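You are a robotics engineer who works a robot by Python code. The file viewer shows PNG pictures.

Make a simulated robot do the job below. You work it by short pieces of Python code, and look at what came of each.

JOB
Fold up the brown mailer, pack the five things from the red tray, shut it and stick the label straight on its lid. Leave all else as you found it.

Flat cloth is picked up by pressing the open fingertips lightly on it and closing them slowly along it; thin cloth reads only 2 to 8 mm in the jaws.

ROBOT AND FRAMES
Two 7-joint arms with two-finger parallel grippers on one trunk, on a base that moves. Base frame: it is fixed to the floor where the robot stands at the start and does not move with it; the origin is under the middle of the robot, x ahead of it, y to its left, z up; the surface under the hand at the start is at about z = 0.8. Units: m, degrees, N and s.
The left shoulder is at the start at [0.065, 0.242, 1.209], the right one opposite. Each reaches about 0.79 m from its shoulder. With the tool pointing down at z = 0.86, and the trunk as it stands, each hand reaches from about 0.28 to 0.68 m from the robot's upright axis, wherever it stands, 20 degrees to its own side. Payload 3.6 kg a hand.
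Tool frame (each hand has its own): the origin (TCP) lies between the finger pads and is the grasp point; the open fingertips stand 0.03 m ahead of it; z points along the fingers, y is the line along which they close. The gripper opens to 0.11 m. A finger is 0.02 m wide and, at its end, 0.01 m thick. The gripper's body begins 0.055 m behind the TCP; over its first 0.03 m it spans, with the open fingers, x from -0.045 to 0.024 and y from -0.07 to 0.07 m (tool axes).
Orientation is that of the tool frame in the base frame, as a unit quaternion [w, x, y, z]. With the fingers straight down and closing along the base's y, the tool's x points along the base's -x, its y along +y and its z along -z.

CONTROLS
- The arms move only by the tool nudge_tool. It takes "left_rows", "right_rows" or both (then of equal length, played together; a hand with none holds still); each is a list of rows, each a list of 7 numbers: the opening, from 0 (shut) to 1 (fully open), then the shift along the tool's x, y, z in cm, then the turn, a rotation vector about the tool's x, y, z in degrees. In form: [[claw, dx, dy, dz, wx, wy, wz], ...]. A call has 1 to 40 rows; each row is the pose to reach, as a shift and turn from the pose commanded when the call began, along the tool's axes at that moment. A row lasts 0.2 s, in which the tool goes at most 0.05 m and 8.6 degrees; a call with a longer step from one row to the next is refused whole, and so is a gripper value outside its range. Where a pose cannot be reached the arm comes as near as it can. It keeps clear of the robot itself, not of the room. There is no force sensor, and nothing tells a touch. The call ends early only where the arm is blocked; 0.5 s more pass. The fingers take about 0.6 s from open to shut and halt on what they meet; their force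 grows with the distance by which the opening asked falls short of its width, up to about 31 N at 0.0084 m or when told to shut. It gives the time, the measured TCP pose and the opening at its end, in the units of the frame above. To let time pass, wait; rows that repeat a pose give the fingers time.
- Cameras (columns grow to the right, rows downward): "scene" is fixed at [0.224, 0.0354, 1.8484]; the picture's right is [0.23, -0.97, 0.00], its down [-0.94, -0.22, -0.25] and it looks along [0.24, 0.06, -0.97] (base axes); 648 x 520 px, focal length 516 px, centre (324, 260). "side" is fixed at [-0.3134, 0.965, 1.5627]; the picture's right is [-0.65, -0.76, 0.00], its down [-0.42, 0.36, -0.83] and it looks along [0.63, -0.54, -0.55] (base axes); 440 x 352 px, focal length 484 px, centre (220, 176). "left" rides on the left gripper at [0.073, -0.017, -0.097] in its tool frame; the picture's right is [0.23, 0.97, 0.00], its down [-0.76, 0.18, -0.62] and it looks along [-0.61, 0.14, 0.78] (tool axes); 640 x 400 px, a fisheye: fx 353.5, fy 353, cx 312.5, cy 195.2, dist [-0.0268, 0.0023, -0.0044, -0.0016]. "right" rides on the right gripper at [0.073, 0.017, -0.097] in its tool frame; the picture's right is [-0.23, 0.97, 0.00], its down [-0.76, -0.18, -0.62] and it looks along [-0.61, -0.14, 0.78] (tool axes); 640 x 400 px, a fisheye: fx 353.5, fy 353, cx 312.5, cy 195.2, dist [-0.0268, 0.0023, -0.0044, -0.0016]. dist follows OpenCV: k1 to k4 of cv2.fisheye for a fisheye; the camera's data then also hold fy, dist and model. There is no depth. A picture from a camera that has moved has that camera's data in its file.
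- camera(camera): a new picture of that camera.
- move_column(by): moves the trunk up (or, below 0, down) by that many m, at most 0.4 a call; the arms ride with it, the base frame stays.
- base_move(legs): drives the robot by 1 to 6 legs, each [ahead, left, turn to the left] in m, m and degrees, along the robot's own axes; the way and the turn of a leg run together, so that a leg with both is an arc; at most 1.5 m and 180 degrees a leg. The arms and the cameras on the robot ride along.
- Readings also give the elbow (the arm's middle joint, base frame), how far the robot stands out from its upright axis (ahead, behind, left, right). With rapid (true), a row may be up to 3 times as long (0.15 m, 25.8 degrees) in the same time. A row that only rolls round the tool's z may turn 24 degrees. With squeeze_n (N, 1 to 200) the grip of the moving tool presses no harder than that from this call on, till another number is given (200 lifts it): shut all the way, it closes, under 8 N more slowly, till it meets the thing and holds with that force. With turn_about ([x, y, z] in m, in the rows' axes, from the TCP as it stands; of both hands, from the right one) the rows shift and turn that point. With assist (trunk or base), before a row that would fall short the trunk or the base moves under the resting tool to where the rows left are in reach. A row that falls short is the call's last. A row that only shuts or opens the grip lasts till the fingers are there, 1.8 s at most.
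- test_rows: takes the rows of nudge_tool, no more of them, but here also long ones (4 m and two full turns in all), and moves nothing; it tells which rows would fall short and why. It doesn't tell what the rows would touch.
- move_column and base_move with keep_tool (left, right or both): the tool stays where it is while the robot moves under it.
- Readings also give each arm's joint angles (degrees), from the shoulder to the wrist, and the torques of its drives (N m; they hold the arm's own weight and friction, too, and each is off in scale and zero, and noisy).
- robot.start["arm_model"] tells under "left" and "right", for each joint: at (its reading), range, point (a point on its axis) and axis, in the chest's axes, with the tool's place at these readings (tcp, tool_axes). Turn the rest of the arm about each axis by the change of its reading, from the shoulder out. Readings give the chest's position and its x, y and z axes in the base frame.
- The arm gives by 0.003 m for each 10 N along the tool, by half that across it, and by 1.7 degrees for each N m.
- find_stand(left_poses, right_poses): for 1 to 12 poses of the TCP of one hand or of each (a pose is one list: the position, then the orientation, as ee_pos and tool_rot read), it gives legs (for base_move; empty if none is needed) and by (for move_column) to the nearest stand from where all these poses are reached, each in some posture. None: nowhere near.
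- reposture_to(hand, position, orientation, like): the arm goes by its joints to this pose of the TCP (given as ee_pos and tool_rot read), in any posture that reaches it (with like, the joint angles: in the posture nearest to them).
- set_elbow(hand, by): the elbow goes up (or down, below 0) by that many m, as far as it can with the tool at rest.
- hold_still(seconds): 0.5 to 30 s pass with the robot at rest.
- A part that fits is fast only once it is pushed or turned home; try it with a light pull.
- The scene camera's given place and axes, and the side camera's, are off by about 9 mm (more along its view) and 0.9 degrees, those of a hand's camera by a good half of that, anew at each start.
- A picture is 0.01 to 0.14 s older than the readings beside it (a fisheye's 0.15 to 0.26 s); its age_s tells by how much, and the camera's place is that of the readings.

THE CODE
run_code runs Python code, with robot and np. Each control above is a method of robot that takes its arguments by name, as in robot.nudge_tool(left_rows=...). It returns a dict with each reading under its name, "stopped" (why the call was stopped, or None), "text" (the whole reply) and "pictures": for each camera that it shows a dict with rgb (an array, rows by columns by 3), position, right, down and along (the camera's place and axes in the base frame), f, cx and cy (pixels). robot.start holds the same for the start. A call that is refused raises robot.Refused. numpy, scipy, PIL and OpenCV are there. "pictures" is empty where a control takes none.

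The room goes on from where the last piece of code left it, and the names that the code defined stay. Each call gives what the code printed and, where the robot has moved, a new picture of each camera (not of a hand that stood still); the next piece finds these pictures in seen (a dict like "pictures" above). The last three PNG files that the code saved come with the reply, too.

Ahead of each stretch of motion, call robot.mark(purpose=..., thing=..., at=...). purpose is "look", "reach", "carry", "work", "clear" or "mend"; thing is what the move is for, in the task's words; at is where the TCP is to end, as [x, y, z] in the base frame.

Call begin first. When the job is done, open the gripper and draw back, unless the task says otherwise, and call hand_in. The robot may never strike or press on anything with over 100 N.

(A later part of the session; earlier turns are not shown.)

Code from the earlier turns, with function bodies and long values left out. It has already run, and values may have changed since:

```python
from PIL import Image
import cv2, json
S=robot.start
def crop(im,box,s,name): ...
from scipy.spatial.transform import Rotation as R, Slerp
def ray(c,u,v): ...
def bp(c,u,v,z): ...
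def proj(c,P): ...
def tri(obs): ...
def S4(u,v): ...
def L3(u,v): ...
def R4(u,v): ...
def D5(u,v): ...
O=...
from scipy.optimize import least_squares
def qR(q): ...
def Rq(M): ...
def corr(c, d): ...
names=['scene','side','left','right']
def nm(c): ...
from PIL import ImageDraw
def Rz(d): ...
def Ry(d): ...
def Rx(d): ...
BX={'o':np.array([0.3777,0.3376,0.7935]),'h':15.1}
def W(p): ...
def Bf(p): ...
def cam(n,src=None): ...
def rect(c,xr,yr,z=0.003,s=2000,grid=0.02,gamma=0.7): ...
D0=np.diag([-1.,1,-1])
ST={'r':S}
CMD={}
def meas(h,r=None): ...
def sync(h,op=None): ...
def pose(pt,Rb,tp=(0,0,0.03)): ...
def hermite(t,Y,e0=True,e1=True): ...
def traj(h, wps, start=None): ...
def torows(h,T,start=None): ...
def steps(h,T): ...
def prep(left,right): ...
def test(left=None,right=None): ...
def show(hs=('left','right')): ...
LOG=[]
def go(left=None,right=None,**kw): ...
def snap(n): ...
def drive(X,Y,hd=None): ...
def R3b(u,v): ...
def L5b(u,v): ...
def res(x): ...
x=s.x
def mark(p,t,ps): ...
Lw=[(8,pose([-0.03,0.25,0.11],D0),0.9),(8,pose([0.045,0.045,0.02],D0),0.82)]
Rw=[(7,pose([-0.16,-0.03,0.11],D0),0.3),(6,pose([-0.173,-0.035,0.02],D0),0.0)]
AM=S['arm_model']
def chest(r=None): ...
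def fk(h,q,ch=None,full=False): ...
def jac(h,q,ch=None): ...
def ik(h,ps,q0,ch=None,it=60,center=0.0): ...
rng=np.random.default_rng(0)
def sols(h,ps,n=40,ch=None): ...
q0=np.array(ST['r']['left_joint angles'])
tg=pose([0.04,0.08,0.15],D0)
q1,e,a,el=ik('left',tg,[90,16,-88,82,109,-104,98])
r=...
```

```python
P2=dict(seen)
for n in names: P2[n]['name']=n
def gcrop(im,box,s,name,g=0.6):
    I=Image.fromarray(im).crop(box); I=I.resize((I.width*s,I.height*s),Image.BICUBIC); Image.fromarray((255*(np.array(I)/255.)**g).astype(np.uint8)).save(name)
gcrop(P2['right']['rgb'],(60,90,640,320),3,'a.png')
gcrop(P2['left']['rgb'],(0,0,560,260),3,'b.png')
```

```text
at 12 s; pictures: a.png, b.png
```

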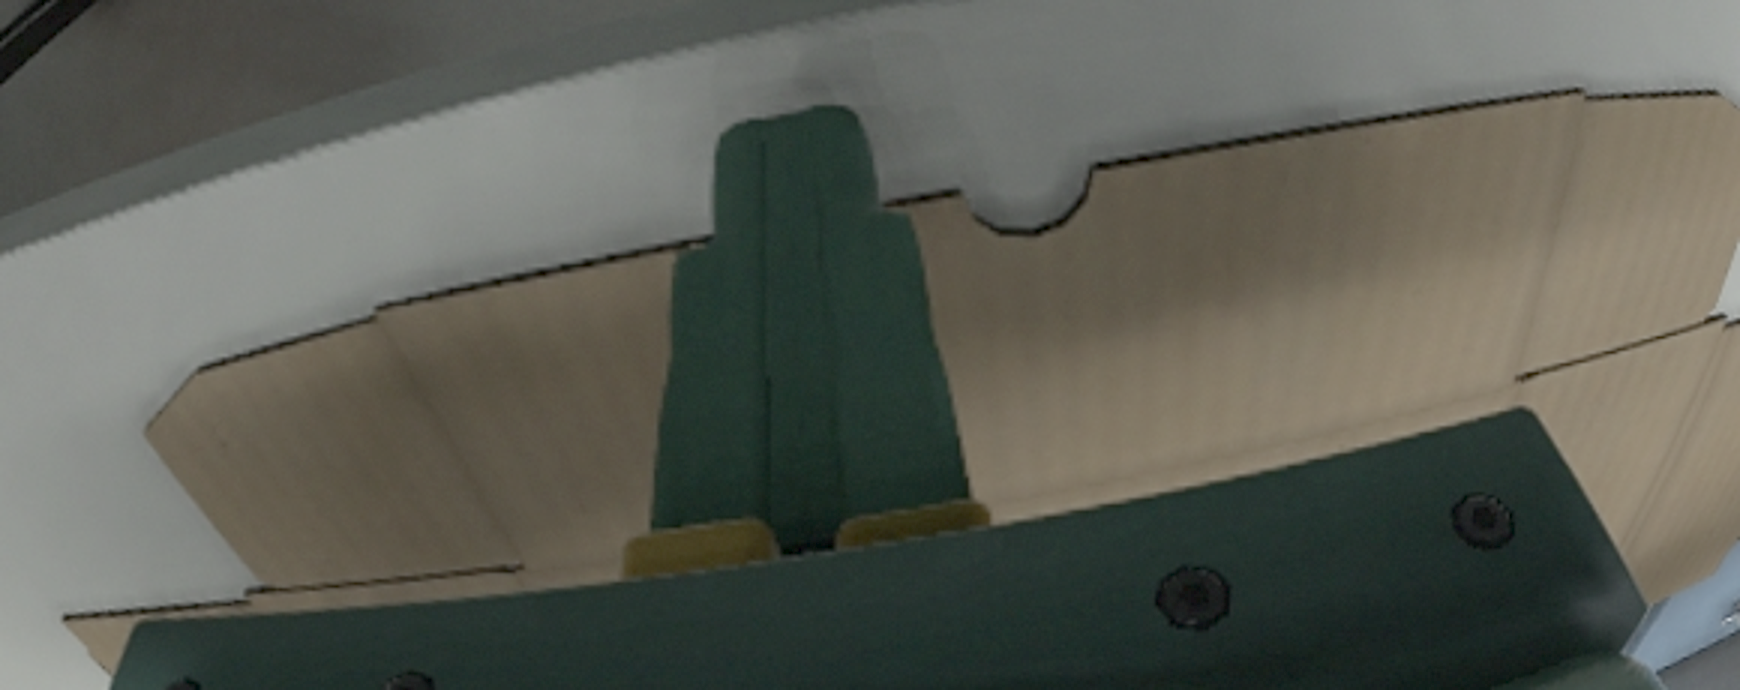

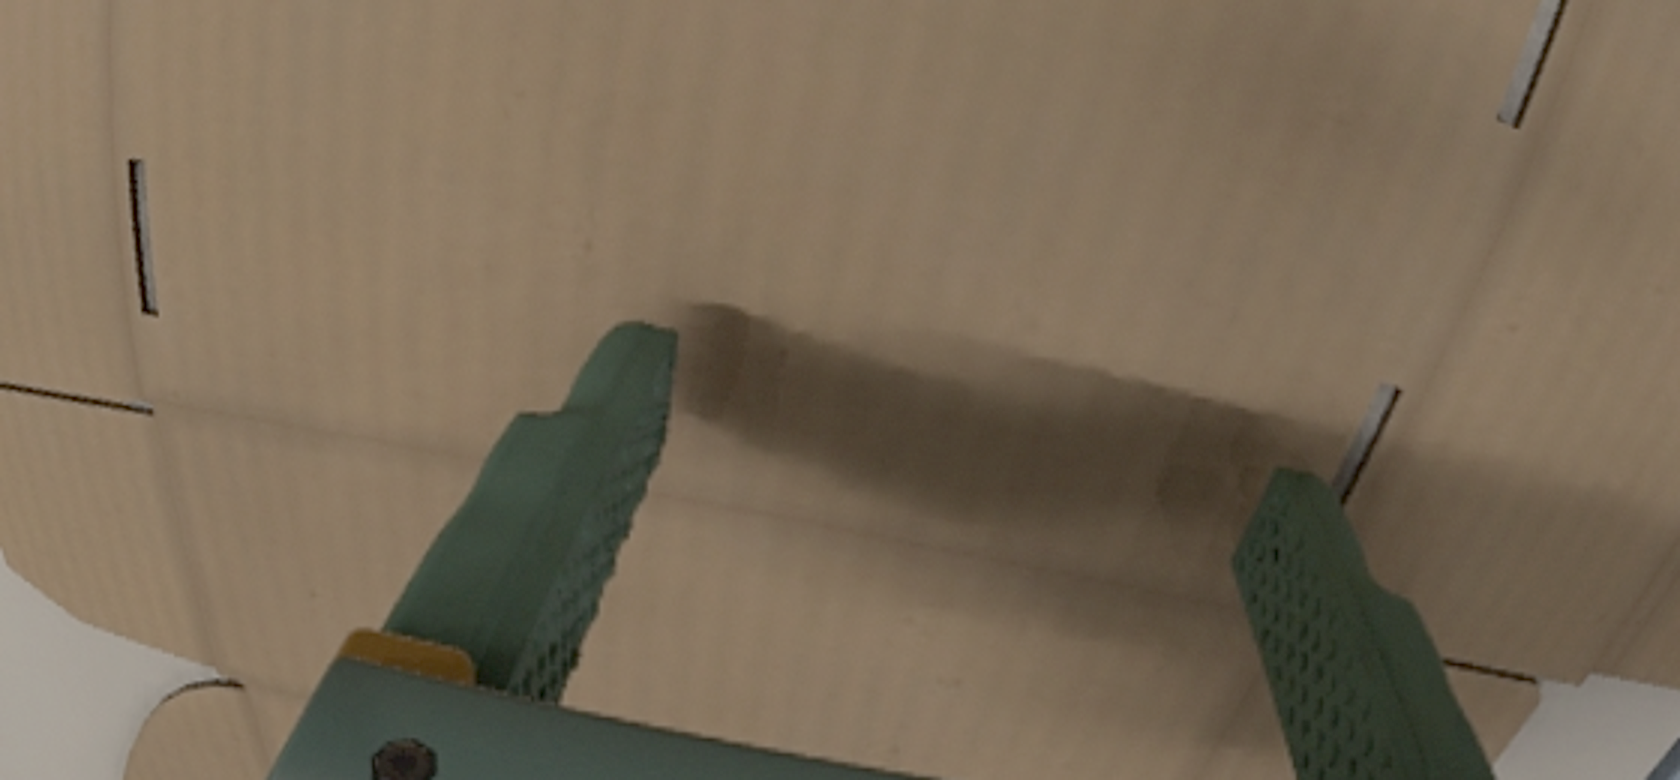

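```python
def R3c(u,v): return (P2['right'],60+u/3-.5,90+v/3-.5)
def L3c(u,v): return (P2['left'],u/3-.5,v/3-.5)
add={'notchR':[R3c(961,193)],'notchL':[R3c(1095,168)],'frontR':[R3c(377,311)],'frontL':[R3c(1582,93)],'baseFR':[R3c(523,568)],'baseFL':[R3c(1516,378)],'inR_F':[R3c(64,620)],
'slotRB_f':[L3c(135,159)],'slotRB_b':[L3c(149,315)],'baseBR':[L3c(153,411)],'slotLF_b':[L3c(1508,125)],'slotLB_f':[L3c(1390,386)],'sideL_B':[L3c(1581,685)]}
for k,v in add.items(): O[k]+=v
O['earFR']=[S4(975,982),R3b(124,287),R3c(145,433)]
keys=list(O)
x0=np.r_[x[:25],np.concatenate([np.r_[tri(O[k])[0][:2],0] for k in keys]),0.01,0.055,0.03]
s=least_squares(res,x0,loss='soft_l1');x=s.x
print(x[:24].reshape(4,6)*[1e3,1e3,1e3,57.3,57.3,57.3],x[24],x[-3:],np.sqrt(np.mean(s.fun**2)))
for j,k in enumerate(keys): print(k,Bf([x[25+3*j],x[26+3*j],0.7965+x[27+3*j]])*1000)
CC={n:x[6*i:6*i+6].copy() for i,n in enumerate(names)}
c=cam('right'); p,M=meas('right'); print(proj(c,p+M@[0.0094,0,0.03]), (60+790/3-.5,90+112/3-.5))
```

```text
[[-3.6605 -4.065  12.547  -0.559   0.1751  0.2205]
 [-5.0479 -2.339  -3.6645  0.0466 -0.0087  0.2755]
 [-4.9531 -0.646  -5.309   0.018  -0.4445 -0.7582]
 [-7.0973 -2.42    2.3707 -0.1522  0.2279  0.0705]] 0.7976104502221426 [0.0094 0.0547 0.0299] 0.5695042602154974
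slotRF_f [ -54.899  -111.9838    0.0127]
slotRF_b [ -23.1281 -112.1322    0.0193]
slotRB_f [  26.0923 -111.9372    0.0298]
slotRB_b [  57.7218 -112.2144    0.0209]
slotLF_f [-55.5294 112.1926   0.0239]
slotLF_b [-23.8496 111.9052   0.0285]
slotLB_f [ 25.7728 111.9009  -0.0324]
slotLB_b [ 56.8914 112.0997   0.0129]
baseBL [ 79.0011 116.8522   0.0017]
baseFR [ -76.8794 -116.5999   -0.017 ]
baseBR [  79.9766 -116.2408    0.0049]
inR_B [  72.1804 -276.5001    0.1384]
sideR_B [  79.2238 -196.3111    0.0572]
sideL_B [ 78.5345 196.7478  -0.2155]
inL_B [ 70.7419 278.1709  -0.0594]
inL_F [-70.3943 277.5175  -0.1116]
earBL [136.4905 188.1811   0.0281]
earBR [ 137.506  -187.4567   -0.1452]
backtopL [154.0236 115.5856   0.1148]
wingL2 [220.2831 175.621    0.3555]
wingL1 [274.705  176.7829  -0.6259]
earFL [-135.1707  187.6372   -0.7658]
frontL [-152.0051  114.929    -0.9021]
baseFL [-77.764  116.2524  -0.0572]
notchL [-152.5729   11.0875   -0.6553]
lidL [303.4993 108.3674  -0.1405]
notchR [-152.132   -11.2794   -0.9612]
frontR [-151.3533 -116.3237   -1.3442]
inR_F [ -69.2858 -276.4936   -0.1203]
earFR [-134.0322 -187.5486   -0.1248]
[321.4547 127.3956] (322.8333333333333, 126.83333333333334)
at 12 s; pictures: none, as the robot has not moved
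```

```python
BX['o']=W([0.001,0,0]); BX['o'][2]=0.7956
mark('work','base of the mailer, held down',pose([0.045,0.045,0.002],D0))
go(left=[(5,pose([0.045,0.045,-0.0025],D0),0.82)],right=[(5,pose([-0.168,-0.035,-0.001],D0),0.0)])
```

```text
left tip(box mm) [45.3 45.4  8.2] meas-cmd [ 0.3  0.4 10.7] rot [ 0.1 -0.2 -0.2] open 0.0897 q [75.2, 10.6, -91.5, 69.0, 98.8, -92.3, 88.2] tq [7.43, -1.78, 1.23, 0.04, -0.07, 0.61, 0.02] elbow [-0.113  0.275  0.296]
right tip(box mm) [-169.5  -33.7    4.5] meas-cmd [-1.5  1.3  5.5] rot [-0.  -0.2  0.2] open 0.0 q [79.8, 17.6, -112.2, 117.0, 87.8, -88.9, 132.6] tq [9.15, -2.12, 2.9, -0.8, -0.32, 0.53, -0.18] elbow [-0.115 -0.306  0.317]
at 13 s; pictures: scene, right, left, side
```

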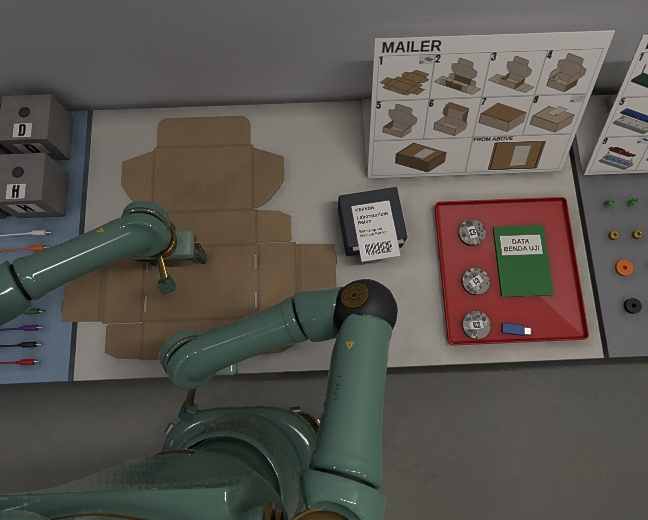

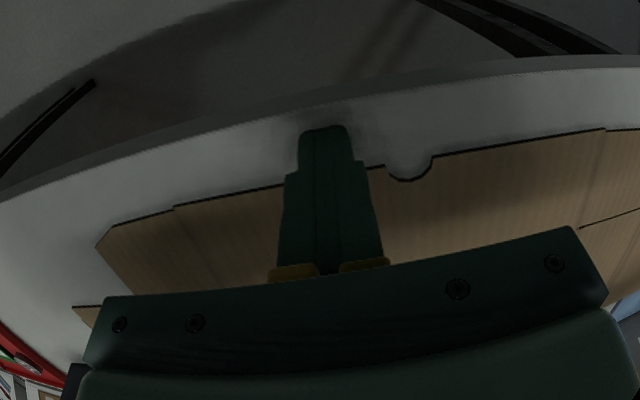

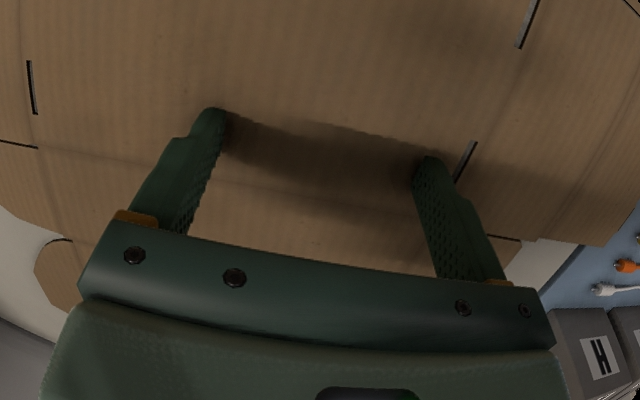

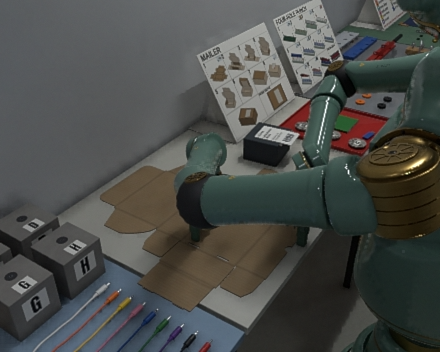

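```python
P3=dict(seen)
for n in names: P3[n]['name']=n
BX['o'][2]=0.800
gcrop(P3['right']['rgb'],(60,90,640,320),3,'a.png')
gcrop(P3['left']['rgb'],(130,70,330,200),7,'b.png',0.5)
c=cam('right')
g=cv2.cvtColor(c['rgb'],cv2.COLOR_RGB2GRAY).astype(float)
for u in (200,240,270,375,450,500,560):
    col=g[120:215,u-1:u+2].mean(1); 
    v=120+np.argmin(cv2.GaussianBlur(col[:,None],(1,3),0)[:,0]-cv2.GaussianBlur(col[:,None],(1,15),0)[:,0])
    print(u,v,[Bf(bp(c,u,v,z))[:2]*1000 for z in (0.797,0.801)], np.round(g[v-4:v+5,u]))
```

```text
200 200 [array([-152.5972, -101.4327]), array([-155.4538,  -99.0371])] [64. 65. 62. 33.  5.  7. 27. 51. 49.]
240 193 [array([-152.0909,  -80.1145]), array([-154.9633,  -78.3834])] [59. 47. 31.  5.  7. 20. 43. 47. 44.]
270 187 [array([-152.2089,  -65.1249]), array([-155.0776,  -63.8611])] [54. 53. 28.  3.  2. 18. 40. 42. 42.]
375 167 [array([-152.4331,  -16.4924]), array([-155.2949,  -16.7444])] [46. 48. 23.  3.  3. 17. 31. 36. 35.]
450 153 [array([-152.8081,   18.7881]), array([-155.6581,   17.4364])] [44. 44. 39. 11.  3. 10. 28. 38. 41.]
500 145 [array([-152.5136,   44.812 ]), array([-155.3728,   42.6492])] [50. 53. 24.  9.  3. 12. 33. 44. 42.]
560 135 [array([-152.6052,   81.5722]), array([-155.4615,   78.2636])] [72. 74. 46. 15.  5. 24. 55. 59. 60.]
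at 13 s; pictures: a.png, b.png
```

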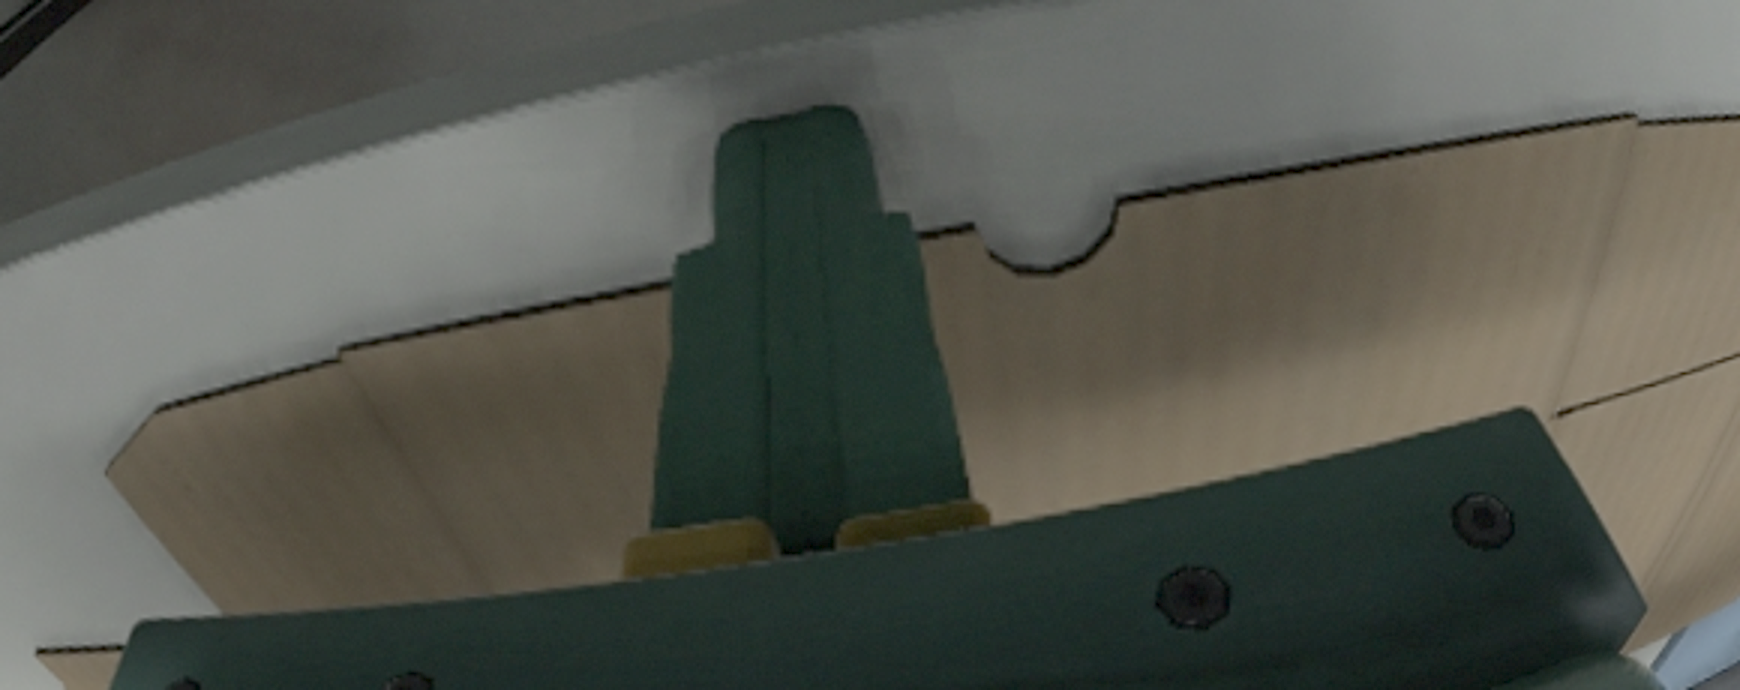

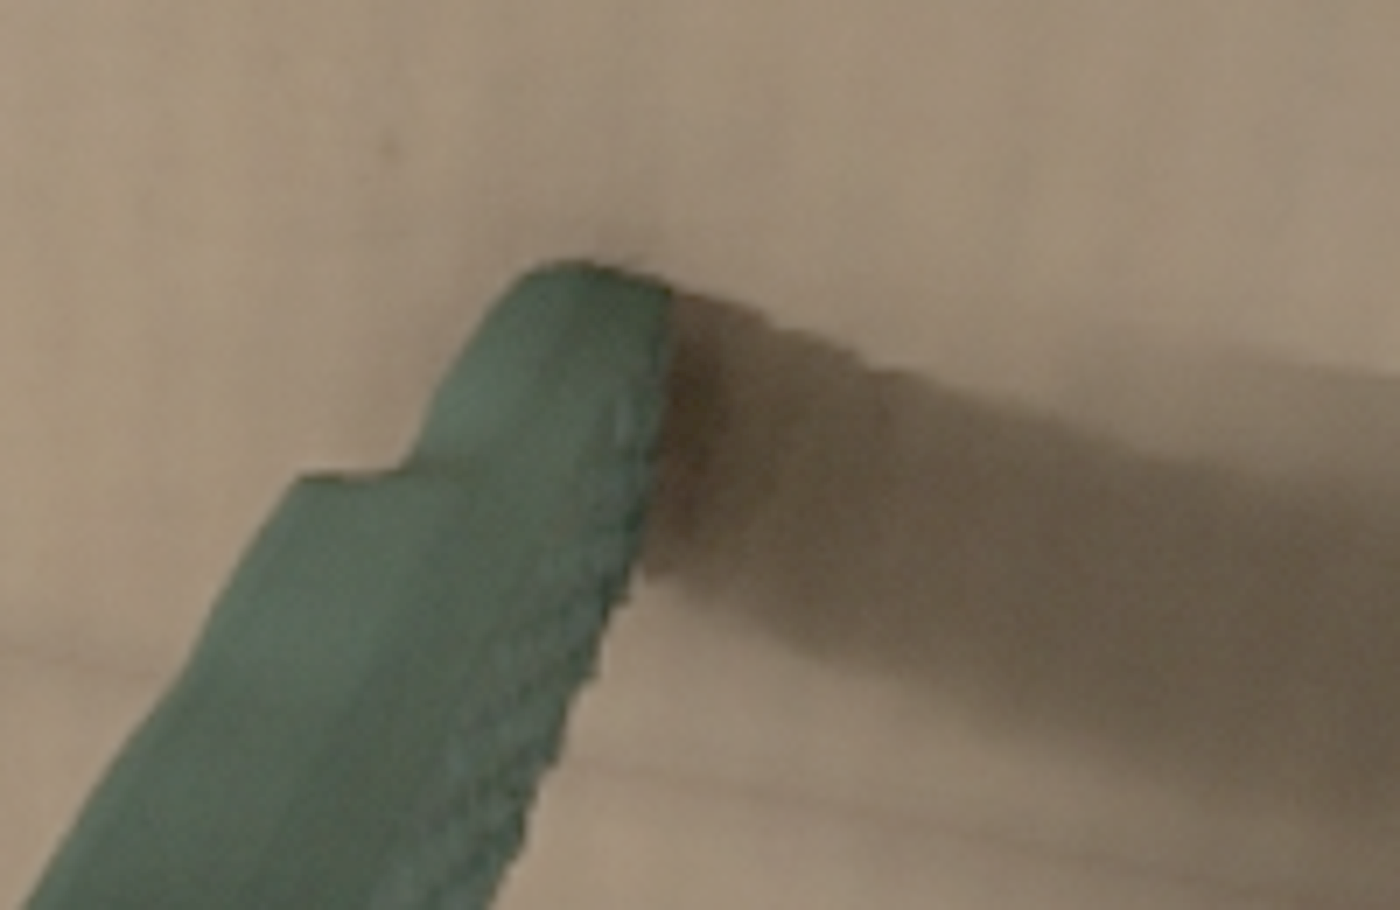

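```python
TF=(-0.0097,0,0.03)
mark('work','front wall of the mailer',pose([-0.131,-0.035,0.047],D0,TF))
go(right=[(1,pose([-0.1585,-0.035,-0.001],D0,TF),0),(4,pose([-0.1495,-0.035,-0.001],D0,TF),0)])
```

```text
left tip(box mm) [45.8 45.1  3.9] meas-cmd [ 0.8  0.1 10.8] rot [-0.2 -0.3 -0. ] open 0.0897 q [75.3, 10.7, -91.5, 69.2, 98.8, -92.3, 88.4] tq [7.11, -1.21, 0.44, 1.35, 0.48, 0.52, 0.07] elbow [-0.113  0.275  0.292]
right tip(box mm) [-164.6  -34.8    0.1] meas-cmd [-5.4  0.2  1.1] rot [-0.1  0.4  0.1] open 0.0 q [80.0, 17.8, -111.7, 115.9, 89.0, -88.3, 130.8] tq [15.18, -0.59, 6.62, -2.82, -1.88, -0.88, -0.24] elbow [-0.117 -0.308  0.312]
at 15 s; pictures: scene, right, side
```

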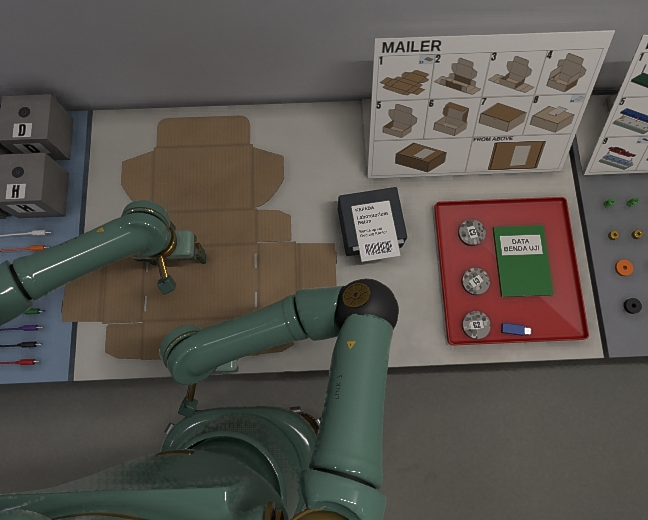

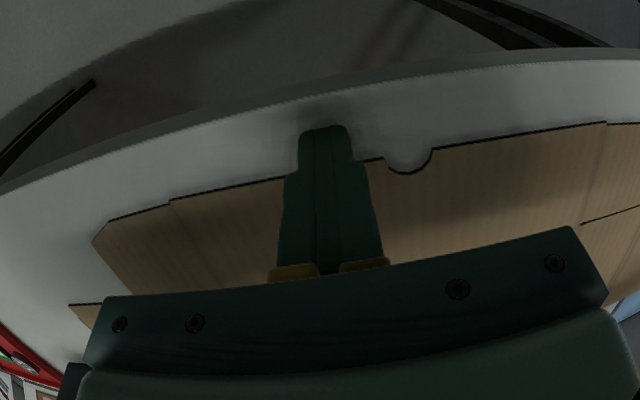

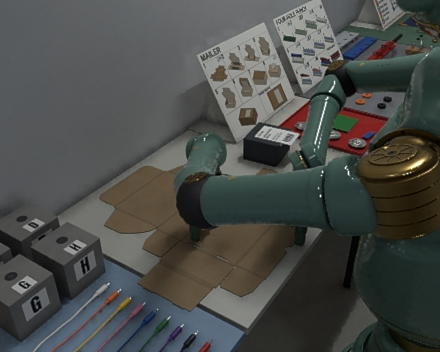

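```python
def arcF(th,r,Y,Rb=D0): t=np.radians(th); return pose([-0.0775-r*np.cos(t),Y,0.0005+r*np.sin(t)],Rb,TF)
go(right=[(2,arcF(3,0.0725,-0.035),0)]+[(2,arcF(a,0.0735,-0.035),0) for a in (10,18,26,34,40)])
```

```text
left tip(box mm) [45.4 44.2  2.9] meas-cmd [ 0.4 -0.8  9.8] rot [ 0.1 -0.4  0.2] open 0.0897 q [75.6, 10.8, -91.5, 69.8, 99.1, -92.6, 89.1] tq [7.92, -0.92, 1.09, 0.55, -0.12, 0.6, -0.12] elbow [-0.114  0.277  0.295]
right tip(box mm) [-143.6  -35.1   47.8] meas-cmd [-0.1 -0.1  0.1] rot [-0.  -0.1  0.1] open 0.0 q [86.6, 19.1, -107.8, 118.6, 97.7, -91.6, 130.7] tq [13.34, -1.82, 6.01, 0.26, -0.1, -0.05, -0.14] elbow [-0.105 -0.309  0.344]
at 18 s; pictures: scene, right, side
```

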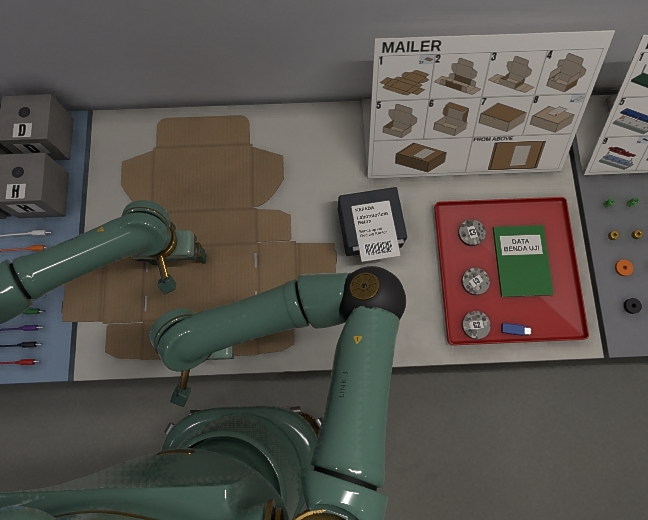

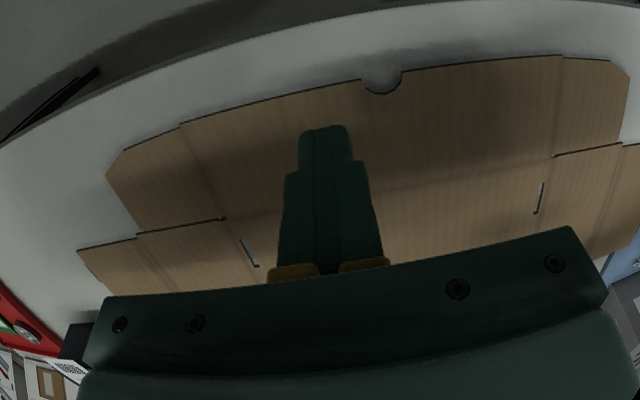

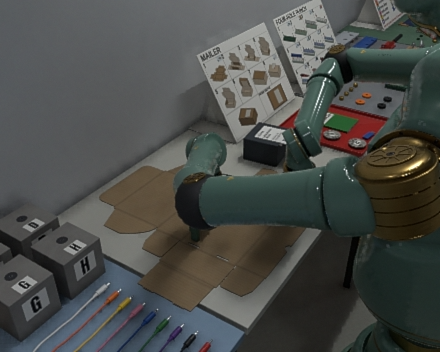

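```python
ANG=dict(F=0,B=0,L=0,T=0,eFL=0,eFR=0,eBL=0,eBR=0,wL=0,wR=0,sL=0,sR=0,iL=0,iR=0)
BP=dict(x=0.,y=0.,h=0.)   # blank's offset in the box frame
HZ=0.00125
def hinge(p,axis,deg):
    T=np.eye(4);Rm=R.from_rotvec(np.array(axis,float)*np.radians(deg)).as_matrix();p=np.array([p[0]/1e3,p[1]/1e3,HZ]);T[:3,:3]=Rm;T[:3,3]=p-Rm@p;return T
def frames(A=None,bpz=None):
    A={**ANG,**(A or {})}; b={**BP,**(bpz or {})}
    T0=np.eye(4);T0[:3,:3]=Rz(b['h']);T0[:3,3]=[b['x'],b['y'],0]
    F={'base':T0}
    F['F']=T0@hinge((-77.5,0),(0,1,0),A['F']);F['B']=T0@hinge((77.5,0),(0,-1,0),A['B'])
    F['L']=F['B']@hinge((155.5,0),(0,-1,0),A['L']);F['T']=F['L']@hinge((304,0),(0,-1,0),A['T'])
    for n,s in(('L',1),('R',-1)):
        F['eF'+n]=F['F']@hinge((0,s*115.5),(s,0,0),A['eF'+n]);F['eB'+n]=F['B']@hinge((0,s*115.5),(s,0,0),A['eB'+n])
        F['w'+n]=F['L']@hinge((0,s*106.5),(s,0,0),A['w'+n])
        F['s'+n]=T0@hinge((0,s*119),(s,0,0),A['s'+n])
        F['p'+n]=F['s'+n]@hinge((0,s*196.5),(s,0,0),A['i'+n]/2)
        F['i'+n]=F['p'+n]@hinge((0,s*202.5),(s,0,0),A['i'+n]/2)
    return F
POLY={'base':[(-77.5,-119),(-77.5,119),(77.5,119),(77.5,-119)],
'F':[(-77.5,-115.5),(-153.5,-115.5),(-153.5,-11),(-146,-8),(-143,0),(-146,8),(-153.5,11),(-153.5,115.5),(-77.5,115.5)],
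'B':[(77.5,-115.5),(154,-115.5),(154,115.5),(77.5,115.5)],'L':[(155.5,-106.5),(304,-106.5),(304,106.5),(155.5,106.5)],
'T':[(304,-103),(360,-103),(371,-97),(375,-85),(375,85),(371,97),(360,103),(304,103)]}
for n,s in(('L',1),('R',-1)):
    e=[(80,115.5),(80,185),(83,188),(136,188),(148.5,165),(152,115.5)]
    POLY['eB'+n]=[(a,s*b) for a,b in e];POLY['eF'+n]=[(-a,s*b) for a,b in e]
    POLY['w'+n]=[(a,s*b) for a,b in[(156.5,106.5),(159,120),(168,136),(190,156),(219,176),(274,176),(298,106.5)]]
    POLY['s'+n]=[(a,s*b) for a,b in[(-77.5,119),(-77.5,196.5),(77.5,196.5),(77.5,119)]]
    POLY['p'+n]=[(a,s*b) for a,b in[(-74,196.5),(-74,202.5),(74,202.5),(74,196.5)]]
    POLY['i'+n]=[(a,s*b) for a,b in[(-74,202.5),(-70.5,277.3),(-53,277.3),(-52,280.5),(-29,280.5),(-28,277.3),(28,277.3),(29,280.5),(52,280.5),(53,277.3),(70.5,277.3),(74,202.5)]]
SLOTS=[[(a*25,s*109.8),(a*56.5,s*109.8),(a*56.5,s*114.3),(a*25,s*114.3)] for a in(1,-1) for s in(1,-1)]
def mp(F,pan,xy,z=0.0025): return (F[pan]@np.array([xy[0]/1e3,xy[1]/1e3,z,1]))[:3]
def overlay(c,A=None,bpz=None,box=None,s=2,g=0.6,pans=None,z=0.0025):
    F=frames(A,bpz);im=c['rgb'];box=box or(0,0,im.shape[1],im.shape[0])
    I=Image.fromarray(im).crop(box);I=I.resize((I.width*s,I.height*s),Image.BICUBIC);I=Image.fromarray((255*(np.array(I)/255.)**g).astype(np.uint8));d=ImageDraw.Draw(I,'RGBA')
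    for pan,pl in [(k,v) for k,v in POLY.items() if pans is None or k in pans]+[('base',v) for v in SLOTS]:
        V=np.array([mp(F,pan,q,z) for q in pl+[pl[0]]]);V=np.concatenate([np.linspace(a,b,10) for a,b in zip(V,V[1:])])
        Vw=W(V);ok=(Vw-c['position'])@c['along']>0.01
        uv=(proj(c,Vw)+.5-box[:2])*s
        for i in range(len(uv)-1):
            if ok[i] and ok[i+1]: d.line([tuple(uv[i]),tuple(uv[i+1])],fill=(0,255,255,170))
    return I
# refit the cameras with the touched height
for k,v in {'notchR':(975,229),'notchL':(1121,206),'frontR':(342,353),'frontL':(1634,119),'baseFL':(1557,415),'inR_F':(37,653),'earFR':(106,472)}.items(): O[k].append((P3['right'],60+v[0]/3-.5,90+v[1]/3-.5))
res0=res
s=least_squares(lambda x:np.r_[res0(x),[(x[24]-0.8025)/0.0005]*6],x,loss='soft_l1');x=s.x
print(x[:24].reshape(4,6)*[1e3,1e3,1e3,57.3,57.3,57.3],x[24],x[-3:],np.sqrt(np.mean(s.fun**2)))
for j,k in enumerate(keys): print(k,Bf([x[25+3*j],x[26+3*j],0.8+x[27+3*j]])*1000)
CC={n:x[6*i:6*i+6].copy() for i,n in enumerate(names)}
overlay(cam('right'),s=3,box=(40,20,640,300)).save('a.png');overlay(cam('side'),box=(90,150,330,320),s=5).save('b.png')
```

```text
[[-3.8053 -4.1258  8.5947 -0.5583  0.1843  0.2287]
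 [-4.354  -4.1941 -5.2563  0.1349  0.0021  0.2543]
 [-4.8331  1.3315 -9.4394  0.0063 -0.5036 -0.7745]
 [-6.7989 -0.7931 -1.5316 -0.2396  0.131   0.029 ]] 0.8024430204785078 [0.0095 0.0553 0.0272] 0.7268993493213824
slotRF_f [ -56.9062 -112.137     0.0034]
slotRF_b [ -25.2181 -112.3413    0.0126]
slotRB_f [  23.9605 -112.0995    0.018 ]
slotRB_b [  55.5887 -112.3792    0.0112]
slotLF_f [-57.5504 111.9649   0.0247]
slotLF_b [-25.8475 111.5216   0.0053]
slotLB_f [ 23.6788 111.5399  -0.046 ]
slotLB_b [ 54.7643 111.8181   0.0147]
baseBL [ 76.8581 116.5455   0.003 ]
baseFR [ -78.8987 -116.6242   -0.0477]
baseBR [  77.8015 -116.4012   -0.0015]
inR_B [  69.9472 -276.4738    0.2755]
sideR_B [  77.0173 -196.4119    0.0696]
sideL_B [ 76.4789 196.2853  -0.4271]
inL_B [ 68.5412 277.7515  -0.093 ]
inL_F [-72.3331 277.0051  -0.3639]
earBL [134.307  187.7918  -0.0614]
earBR [ 135.2665 -187.5577   -0.0966]
backtopL [151.829  115.2856   0.0774]
wingL2 [218.0068 175.245    0.3142]
wingL1 [272.3871 176.3371  -0.6635]
earFL [-137.0848  187.2333   -0.8784]
frontL [-153.9782  114.6104   -0.8202]
baseFL [-79.7888 116.1363  -0.0214]
notchL [-154.3426   10.8596   -0.651 ]
lidL [301.1516 107.9753  -0.1297]
notchR [-153.969   -11.4702   -0.994 ]
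frontR [-153.3323 -116.4325   -0.4943]
inR_F [ -71.5061 -276.321     0.6722]
earFR [-136.1738 -187.6588    0.7188]
at 18 s; pictures: a.png, b.png
```

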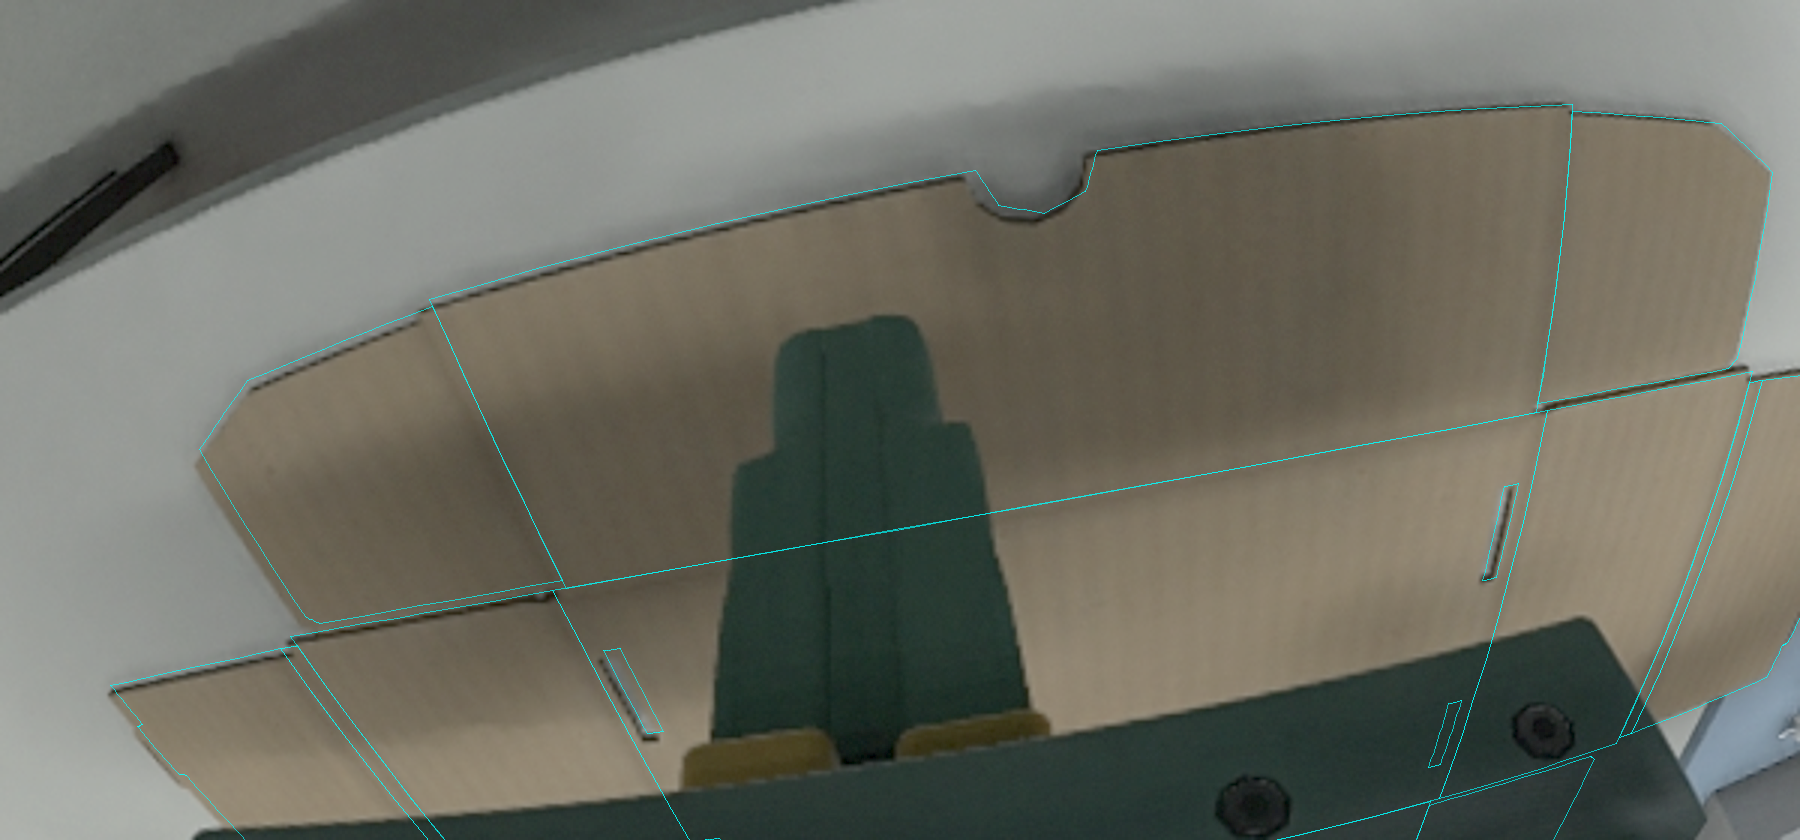

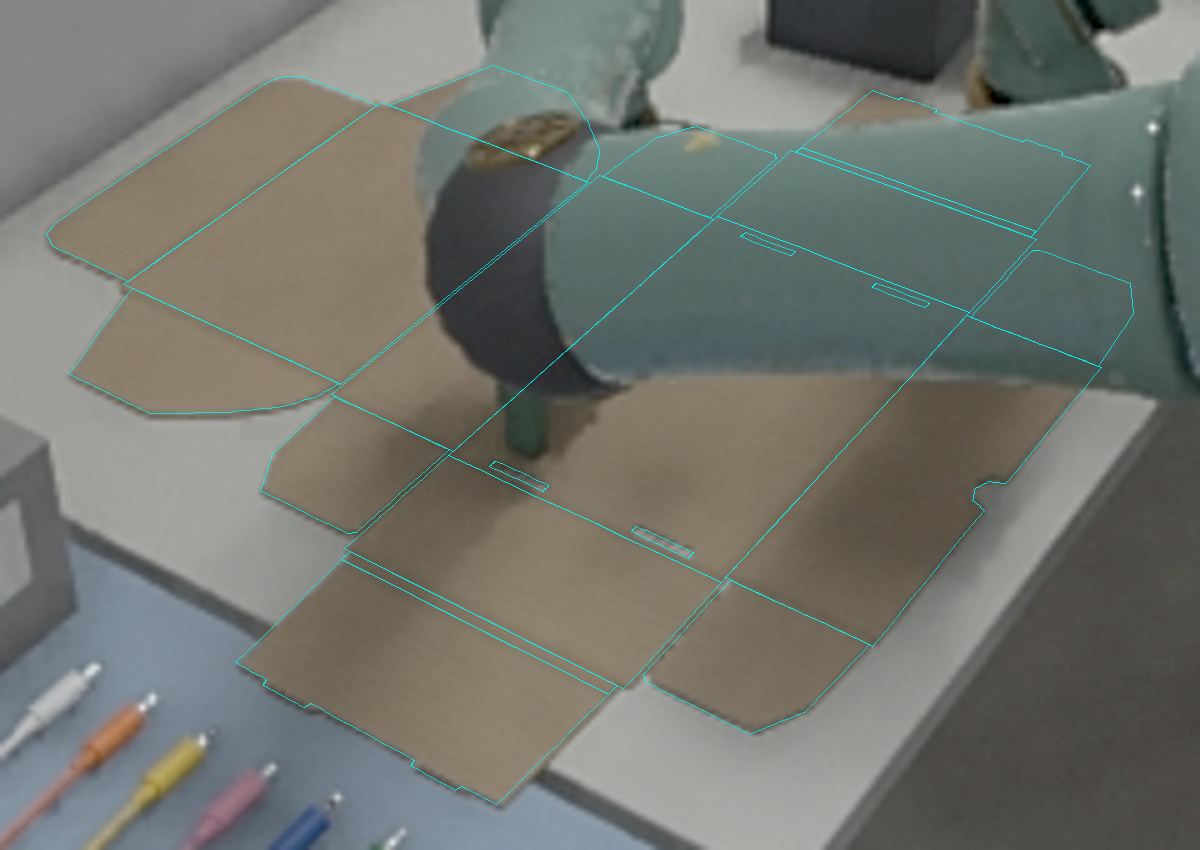

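```python
def leanF(a): return Ry(-a)@D0   # hand leans toward the robot, fingers point ahead and down
print(leanF(20)[:,2])
DX=-0.06
def frontpose(th,Y,al=18,dep=0.018,hx=None):
    hx=-0.0775+BP['x'] if hx is None else hx
    t=np.radians(th);a=np.radians(al)
    if th<90-al: p=np.array([hx-0.0765*np.cos(t)+dep*np.sin(a),Y,0.0765*np.sin(t)-dep*np.cos(a)])
    else: rr=0.0765-dep; p=np.array([hx-rr*np.cos(t),Y,rr*np.sin(t)])
    return pose(p,leanF(al),TF)
hx=-0.0775+DX
Lw=[(2,pose([0.042,0.045,-0.002],D0),0.82),(8,pose([0.045+DX-0.002,0.045,-0.002],D0),0.82),(2,pose([0.045+DX-0.001,0.045,-0.004],D0),0.82)]
Rw=[(7,pose([-0.222,-0.06,0.035],leanF(14),TF),0),(5,pose([-0.222,-0.07,-0.017],leanF(18),TF),0)]
test(Lw,Rw+[(2,frontpose(a,-0.07-0.02*a/115,hx=hx),0) for a in (0,15,30,45,60,75,90,105,115)])
```

```text
[ 0.342   0.     -0.9397]
left rows 30 max step [0.01 0.  ]
right rows 30 max step [0.021 2.709]
right hand would fall short: row 4, 5, 6, 7, 8, 9, 10, 11, 12, 13, 14, 15, 16, 17, 18, 19, 20, 21, 22 (row 4: the arm would meet the robot's body; short by 0.008 m and 1.0 degrees; another posture of the arm reaches the last pose; with assist the robot looks for a place from which the rows are in reach)
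at 18 s; pictures: scene, side
```

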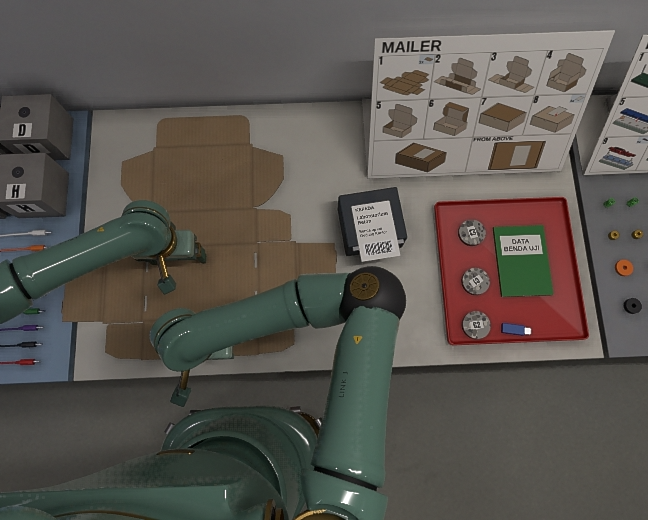

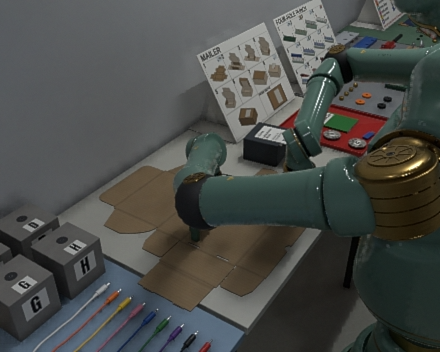

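```python
def probe(h,ps,n=None,op=None):
    p0,M0,o=CMD[h]
    r=robot.test_rows(**{h+'_rows':torows(h,[[p[0],p[1],o if op is None else op] for p in ps])}); return r['text']
for Y in(-0.07,-0.095):
  for al in (10,15,20,25):
    print(Y,al,probe('right',[pose([-0.165,Y,0.03],leanF(al*0.7),TF),pose([-0.162,Y,-0.017],leanF(al),TF)])[:150])
```

```text
-0.07 10 every row is in reach
-0.07 15 every row is in reach
-0.07 20 every row is in reach
-0.07 25 every row is in reach
-0.095 10 every row is in reach
-0.095 15 every row is in reach
-0.095 20 every row is in reach
-0.095 25 every row is in reach
at 18 s; pictures: scene, side
```

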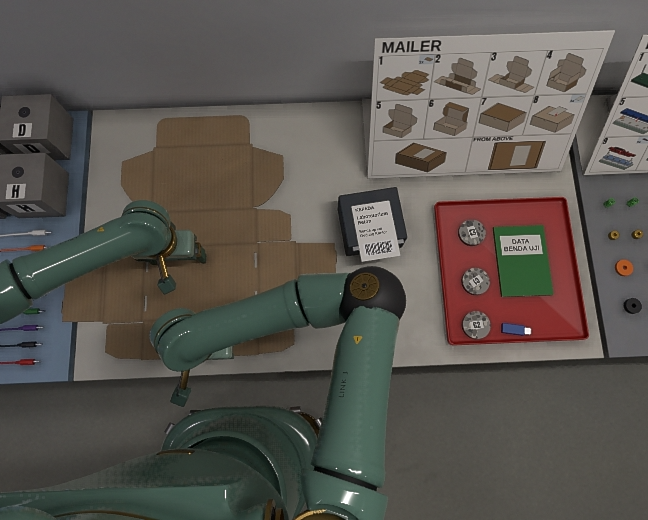

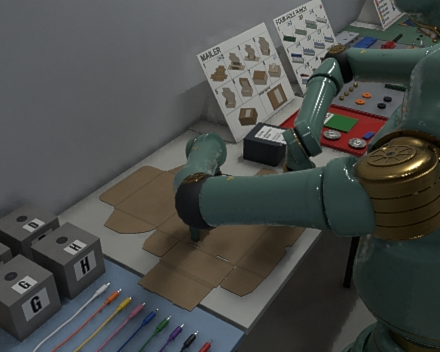

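```python
def basemove(legs,**kw):
    x0,y0,h0=ST['r']['robot x, y, heading']; old={h:(meas(h),CMD[h]) for h in CMD}
    r=robot.base_move(legs=legs,**kw); ST['r']=r; LOG.append(r)
    x1,y1,h1=r['robot x, y, heading']; dR=Rz(h1-h0); k=kw.get('keep_tool')
    for h in CMD:
        if k not in (h,'both'): CMD[h]=[dR@(CMD[h][0]-[x0,y0,0])+[x1,y1,0],dR@CMD[h][1],CMD[h][2]]
    print(r['stopped'],r['text'][:200].split('left_ee')[0],Bf([x1,y1,0]),h1); show(); return r
mark('carry','brown mailer, toward the table edge',pose([0.045-0.13,0.045,0.003],D0))
go(left=[(2,pose([0.045,0.045,-0.0015],D0),0.82)])
basemove([[-0.13,0,0]])
```

```text
left tip(box mm) [45.3 44.2  3. ] meas-cmd [ 0.3 -0.8  4.5] rot [-0.  -0.2  0.1] open 0.0897 q [75.7, 10.9, -91.5, 69.9, 99.2, -92.7, 89.2] tq [12.98, -1.02, 3.49, 1.66, 0.12, 0.17, -0.05] elbow [-0.114  0.277  0.295]
right tip(box mm) [-143.1  -35.1   47.6] meas-cmd [ 0.4 -0.1 -0.1] rot [-0.1 -0.1  0.1] open 0.0 q [86.6, 19.0, -107.8, 118.6, 97.7, -91.6, 130.7] tq [13.48, -2.74, 6.05, 0.45, -0.07, 0.06, -0.11] elbow [-0.105 -0.309  0.344]
stopped in leg 1: the robot was blocked; the commanded pose is now the measured one time: 20.1
 [-0.4934  0.0041 -0.8   ] 15.0
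left tip(box mm) [24.  43.9  6.9] meas-cmd [5.4 2.3 8.4] rot [ 0.  -0.6  0.5] open 0.0899 q [76.0, 10.9, -91.4, 69.8, 99.2, -92.8, 89.2] tq [17.23, -0.89, 5.78, 1.71, 0.0, -0.01, 0.04] elbow [-0.139  0.275  0.295]
right tip(box mm) [-169.3  -36.    48.5] meas-cmd [0.9 1.8 0.8] rot [-0.1  0.   0.3] open 0.0 q [86.6, 19.0, -107.8, 118.6, 97.7, -91.6, 130.7] tq [12.76, -2.22, 5.74, 0.11, -0.13, 0.1, -0.2] elbow [-0.133 -0.311  0.344]
at 20 s; pictures: scene, right, left, side
```

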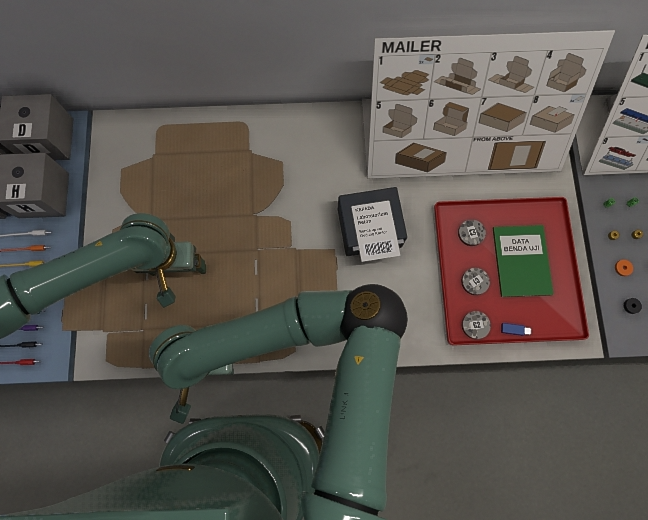

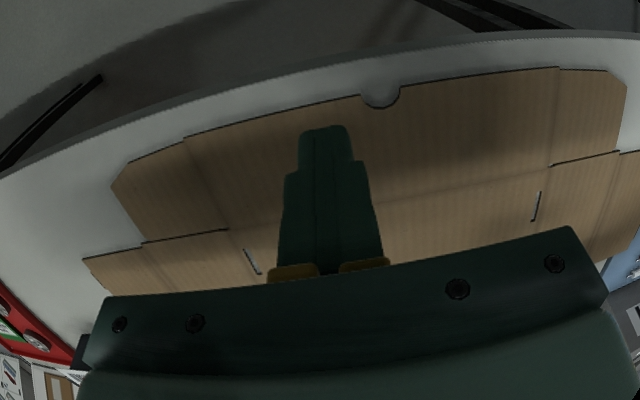

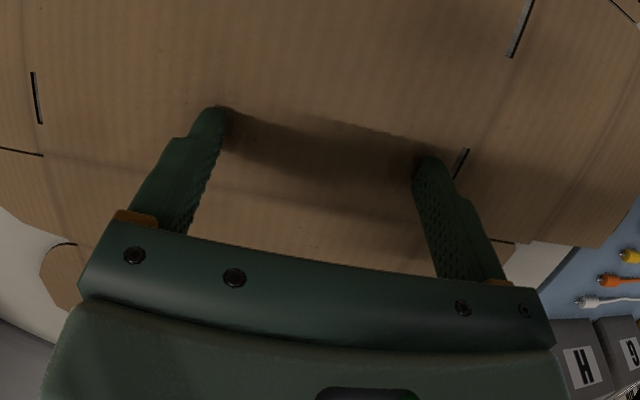

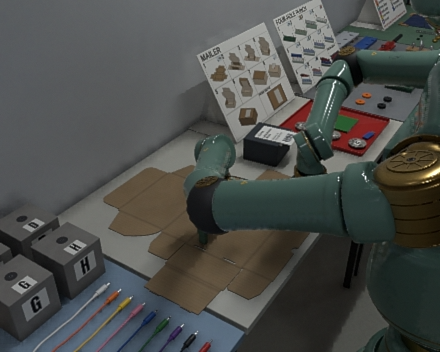

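```python
sync('left',0.82);sync('right',0.0)
Lw=[(2,pose([0.023,0.044,-0.002],D0),0.82),(11,pose([-0.087,0.044,-0.002],D0),0.82),(2,pose([-0.085,0.044,0.012],D0),0.82)]
Rw=[(6,pose([-0.182,-0.115,0.04],D0,TF),0)]
test(Lw,Rw)
mark('carry','brown mailer, toward the table edge',Lw[1][1])
go(Lw,Rw)
```

```text
left rows 15 max step [0.015 0.329]
right rows 15 max step [0.02  0.033]
every row is in reach
left tip(box mm) [-84.7  45.9  11.5] meas-cmd [ 0.3  1.9 -0.5] rot [ 0.   0.1 -0.4] open 0.0899 q [75.9, 19.0, -97.2, 98.7, 96.3, -95.4, 111.6] tq [14.99, -0.06, 6.33, 2.34, 0.12, -0.09, 0.01] elbow [-0.144  0.317  0.293]
right tip(box mm) [-192.5 -114.9   40.7] meas-cmd [-0.8  0.1  0.7] rot [-0.  -0.1  0.1] open 0.0 q [85.8, 34.2, -111.7, 130.6, 90.4, -90.3, 128.2] tq [11.49, -1.81, 4.97, 0.78, -0.14, 0.08, -0.17] elbow [-0.168 -0.391  0.345]
at 24 s; pictures: scene, right, left, side
```

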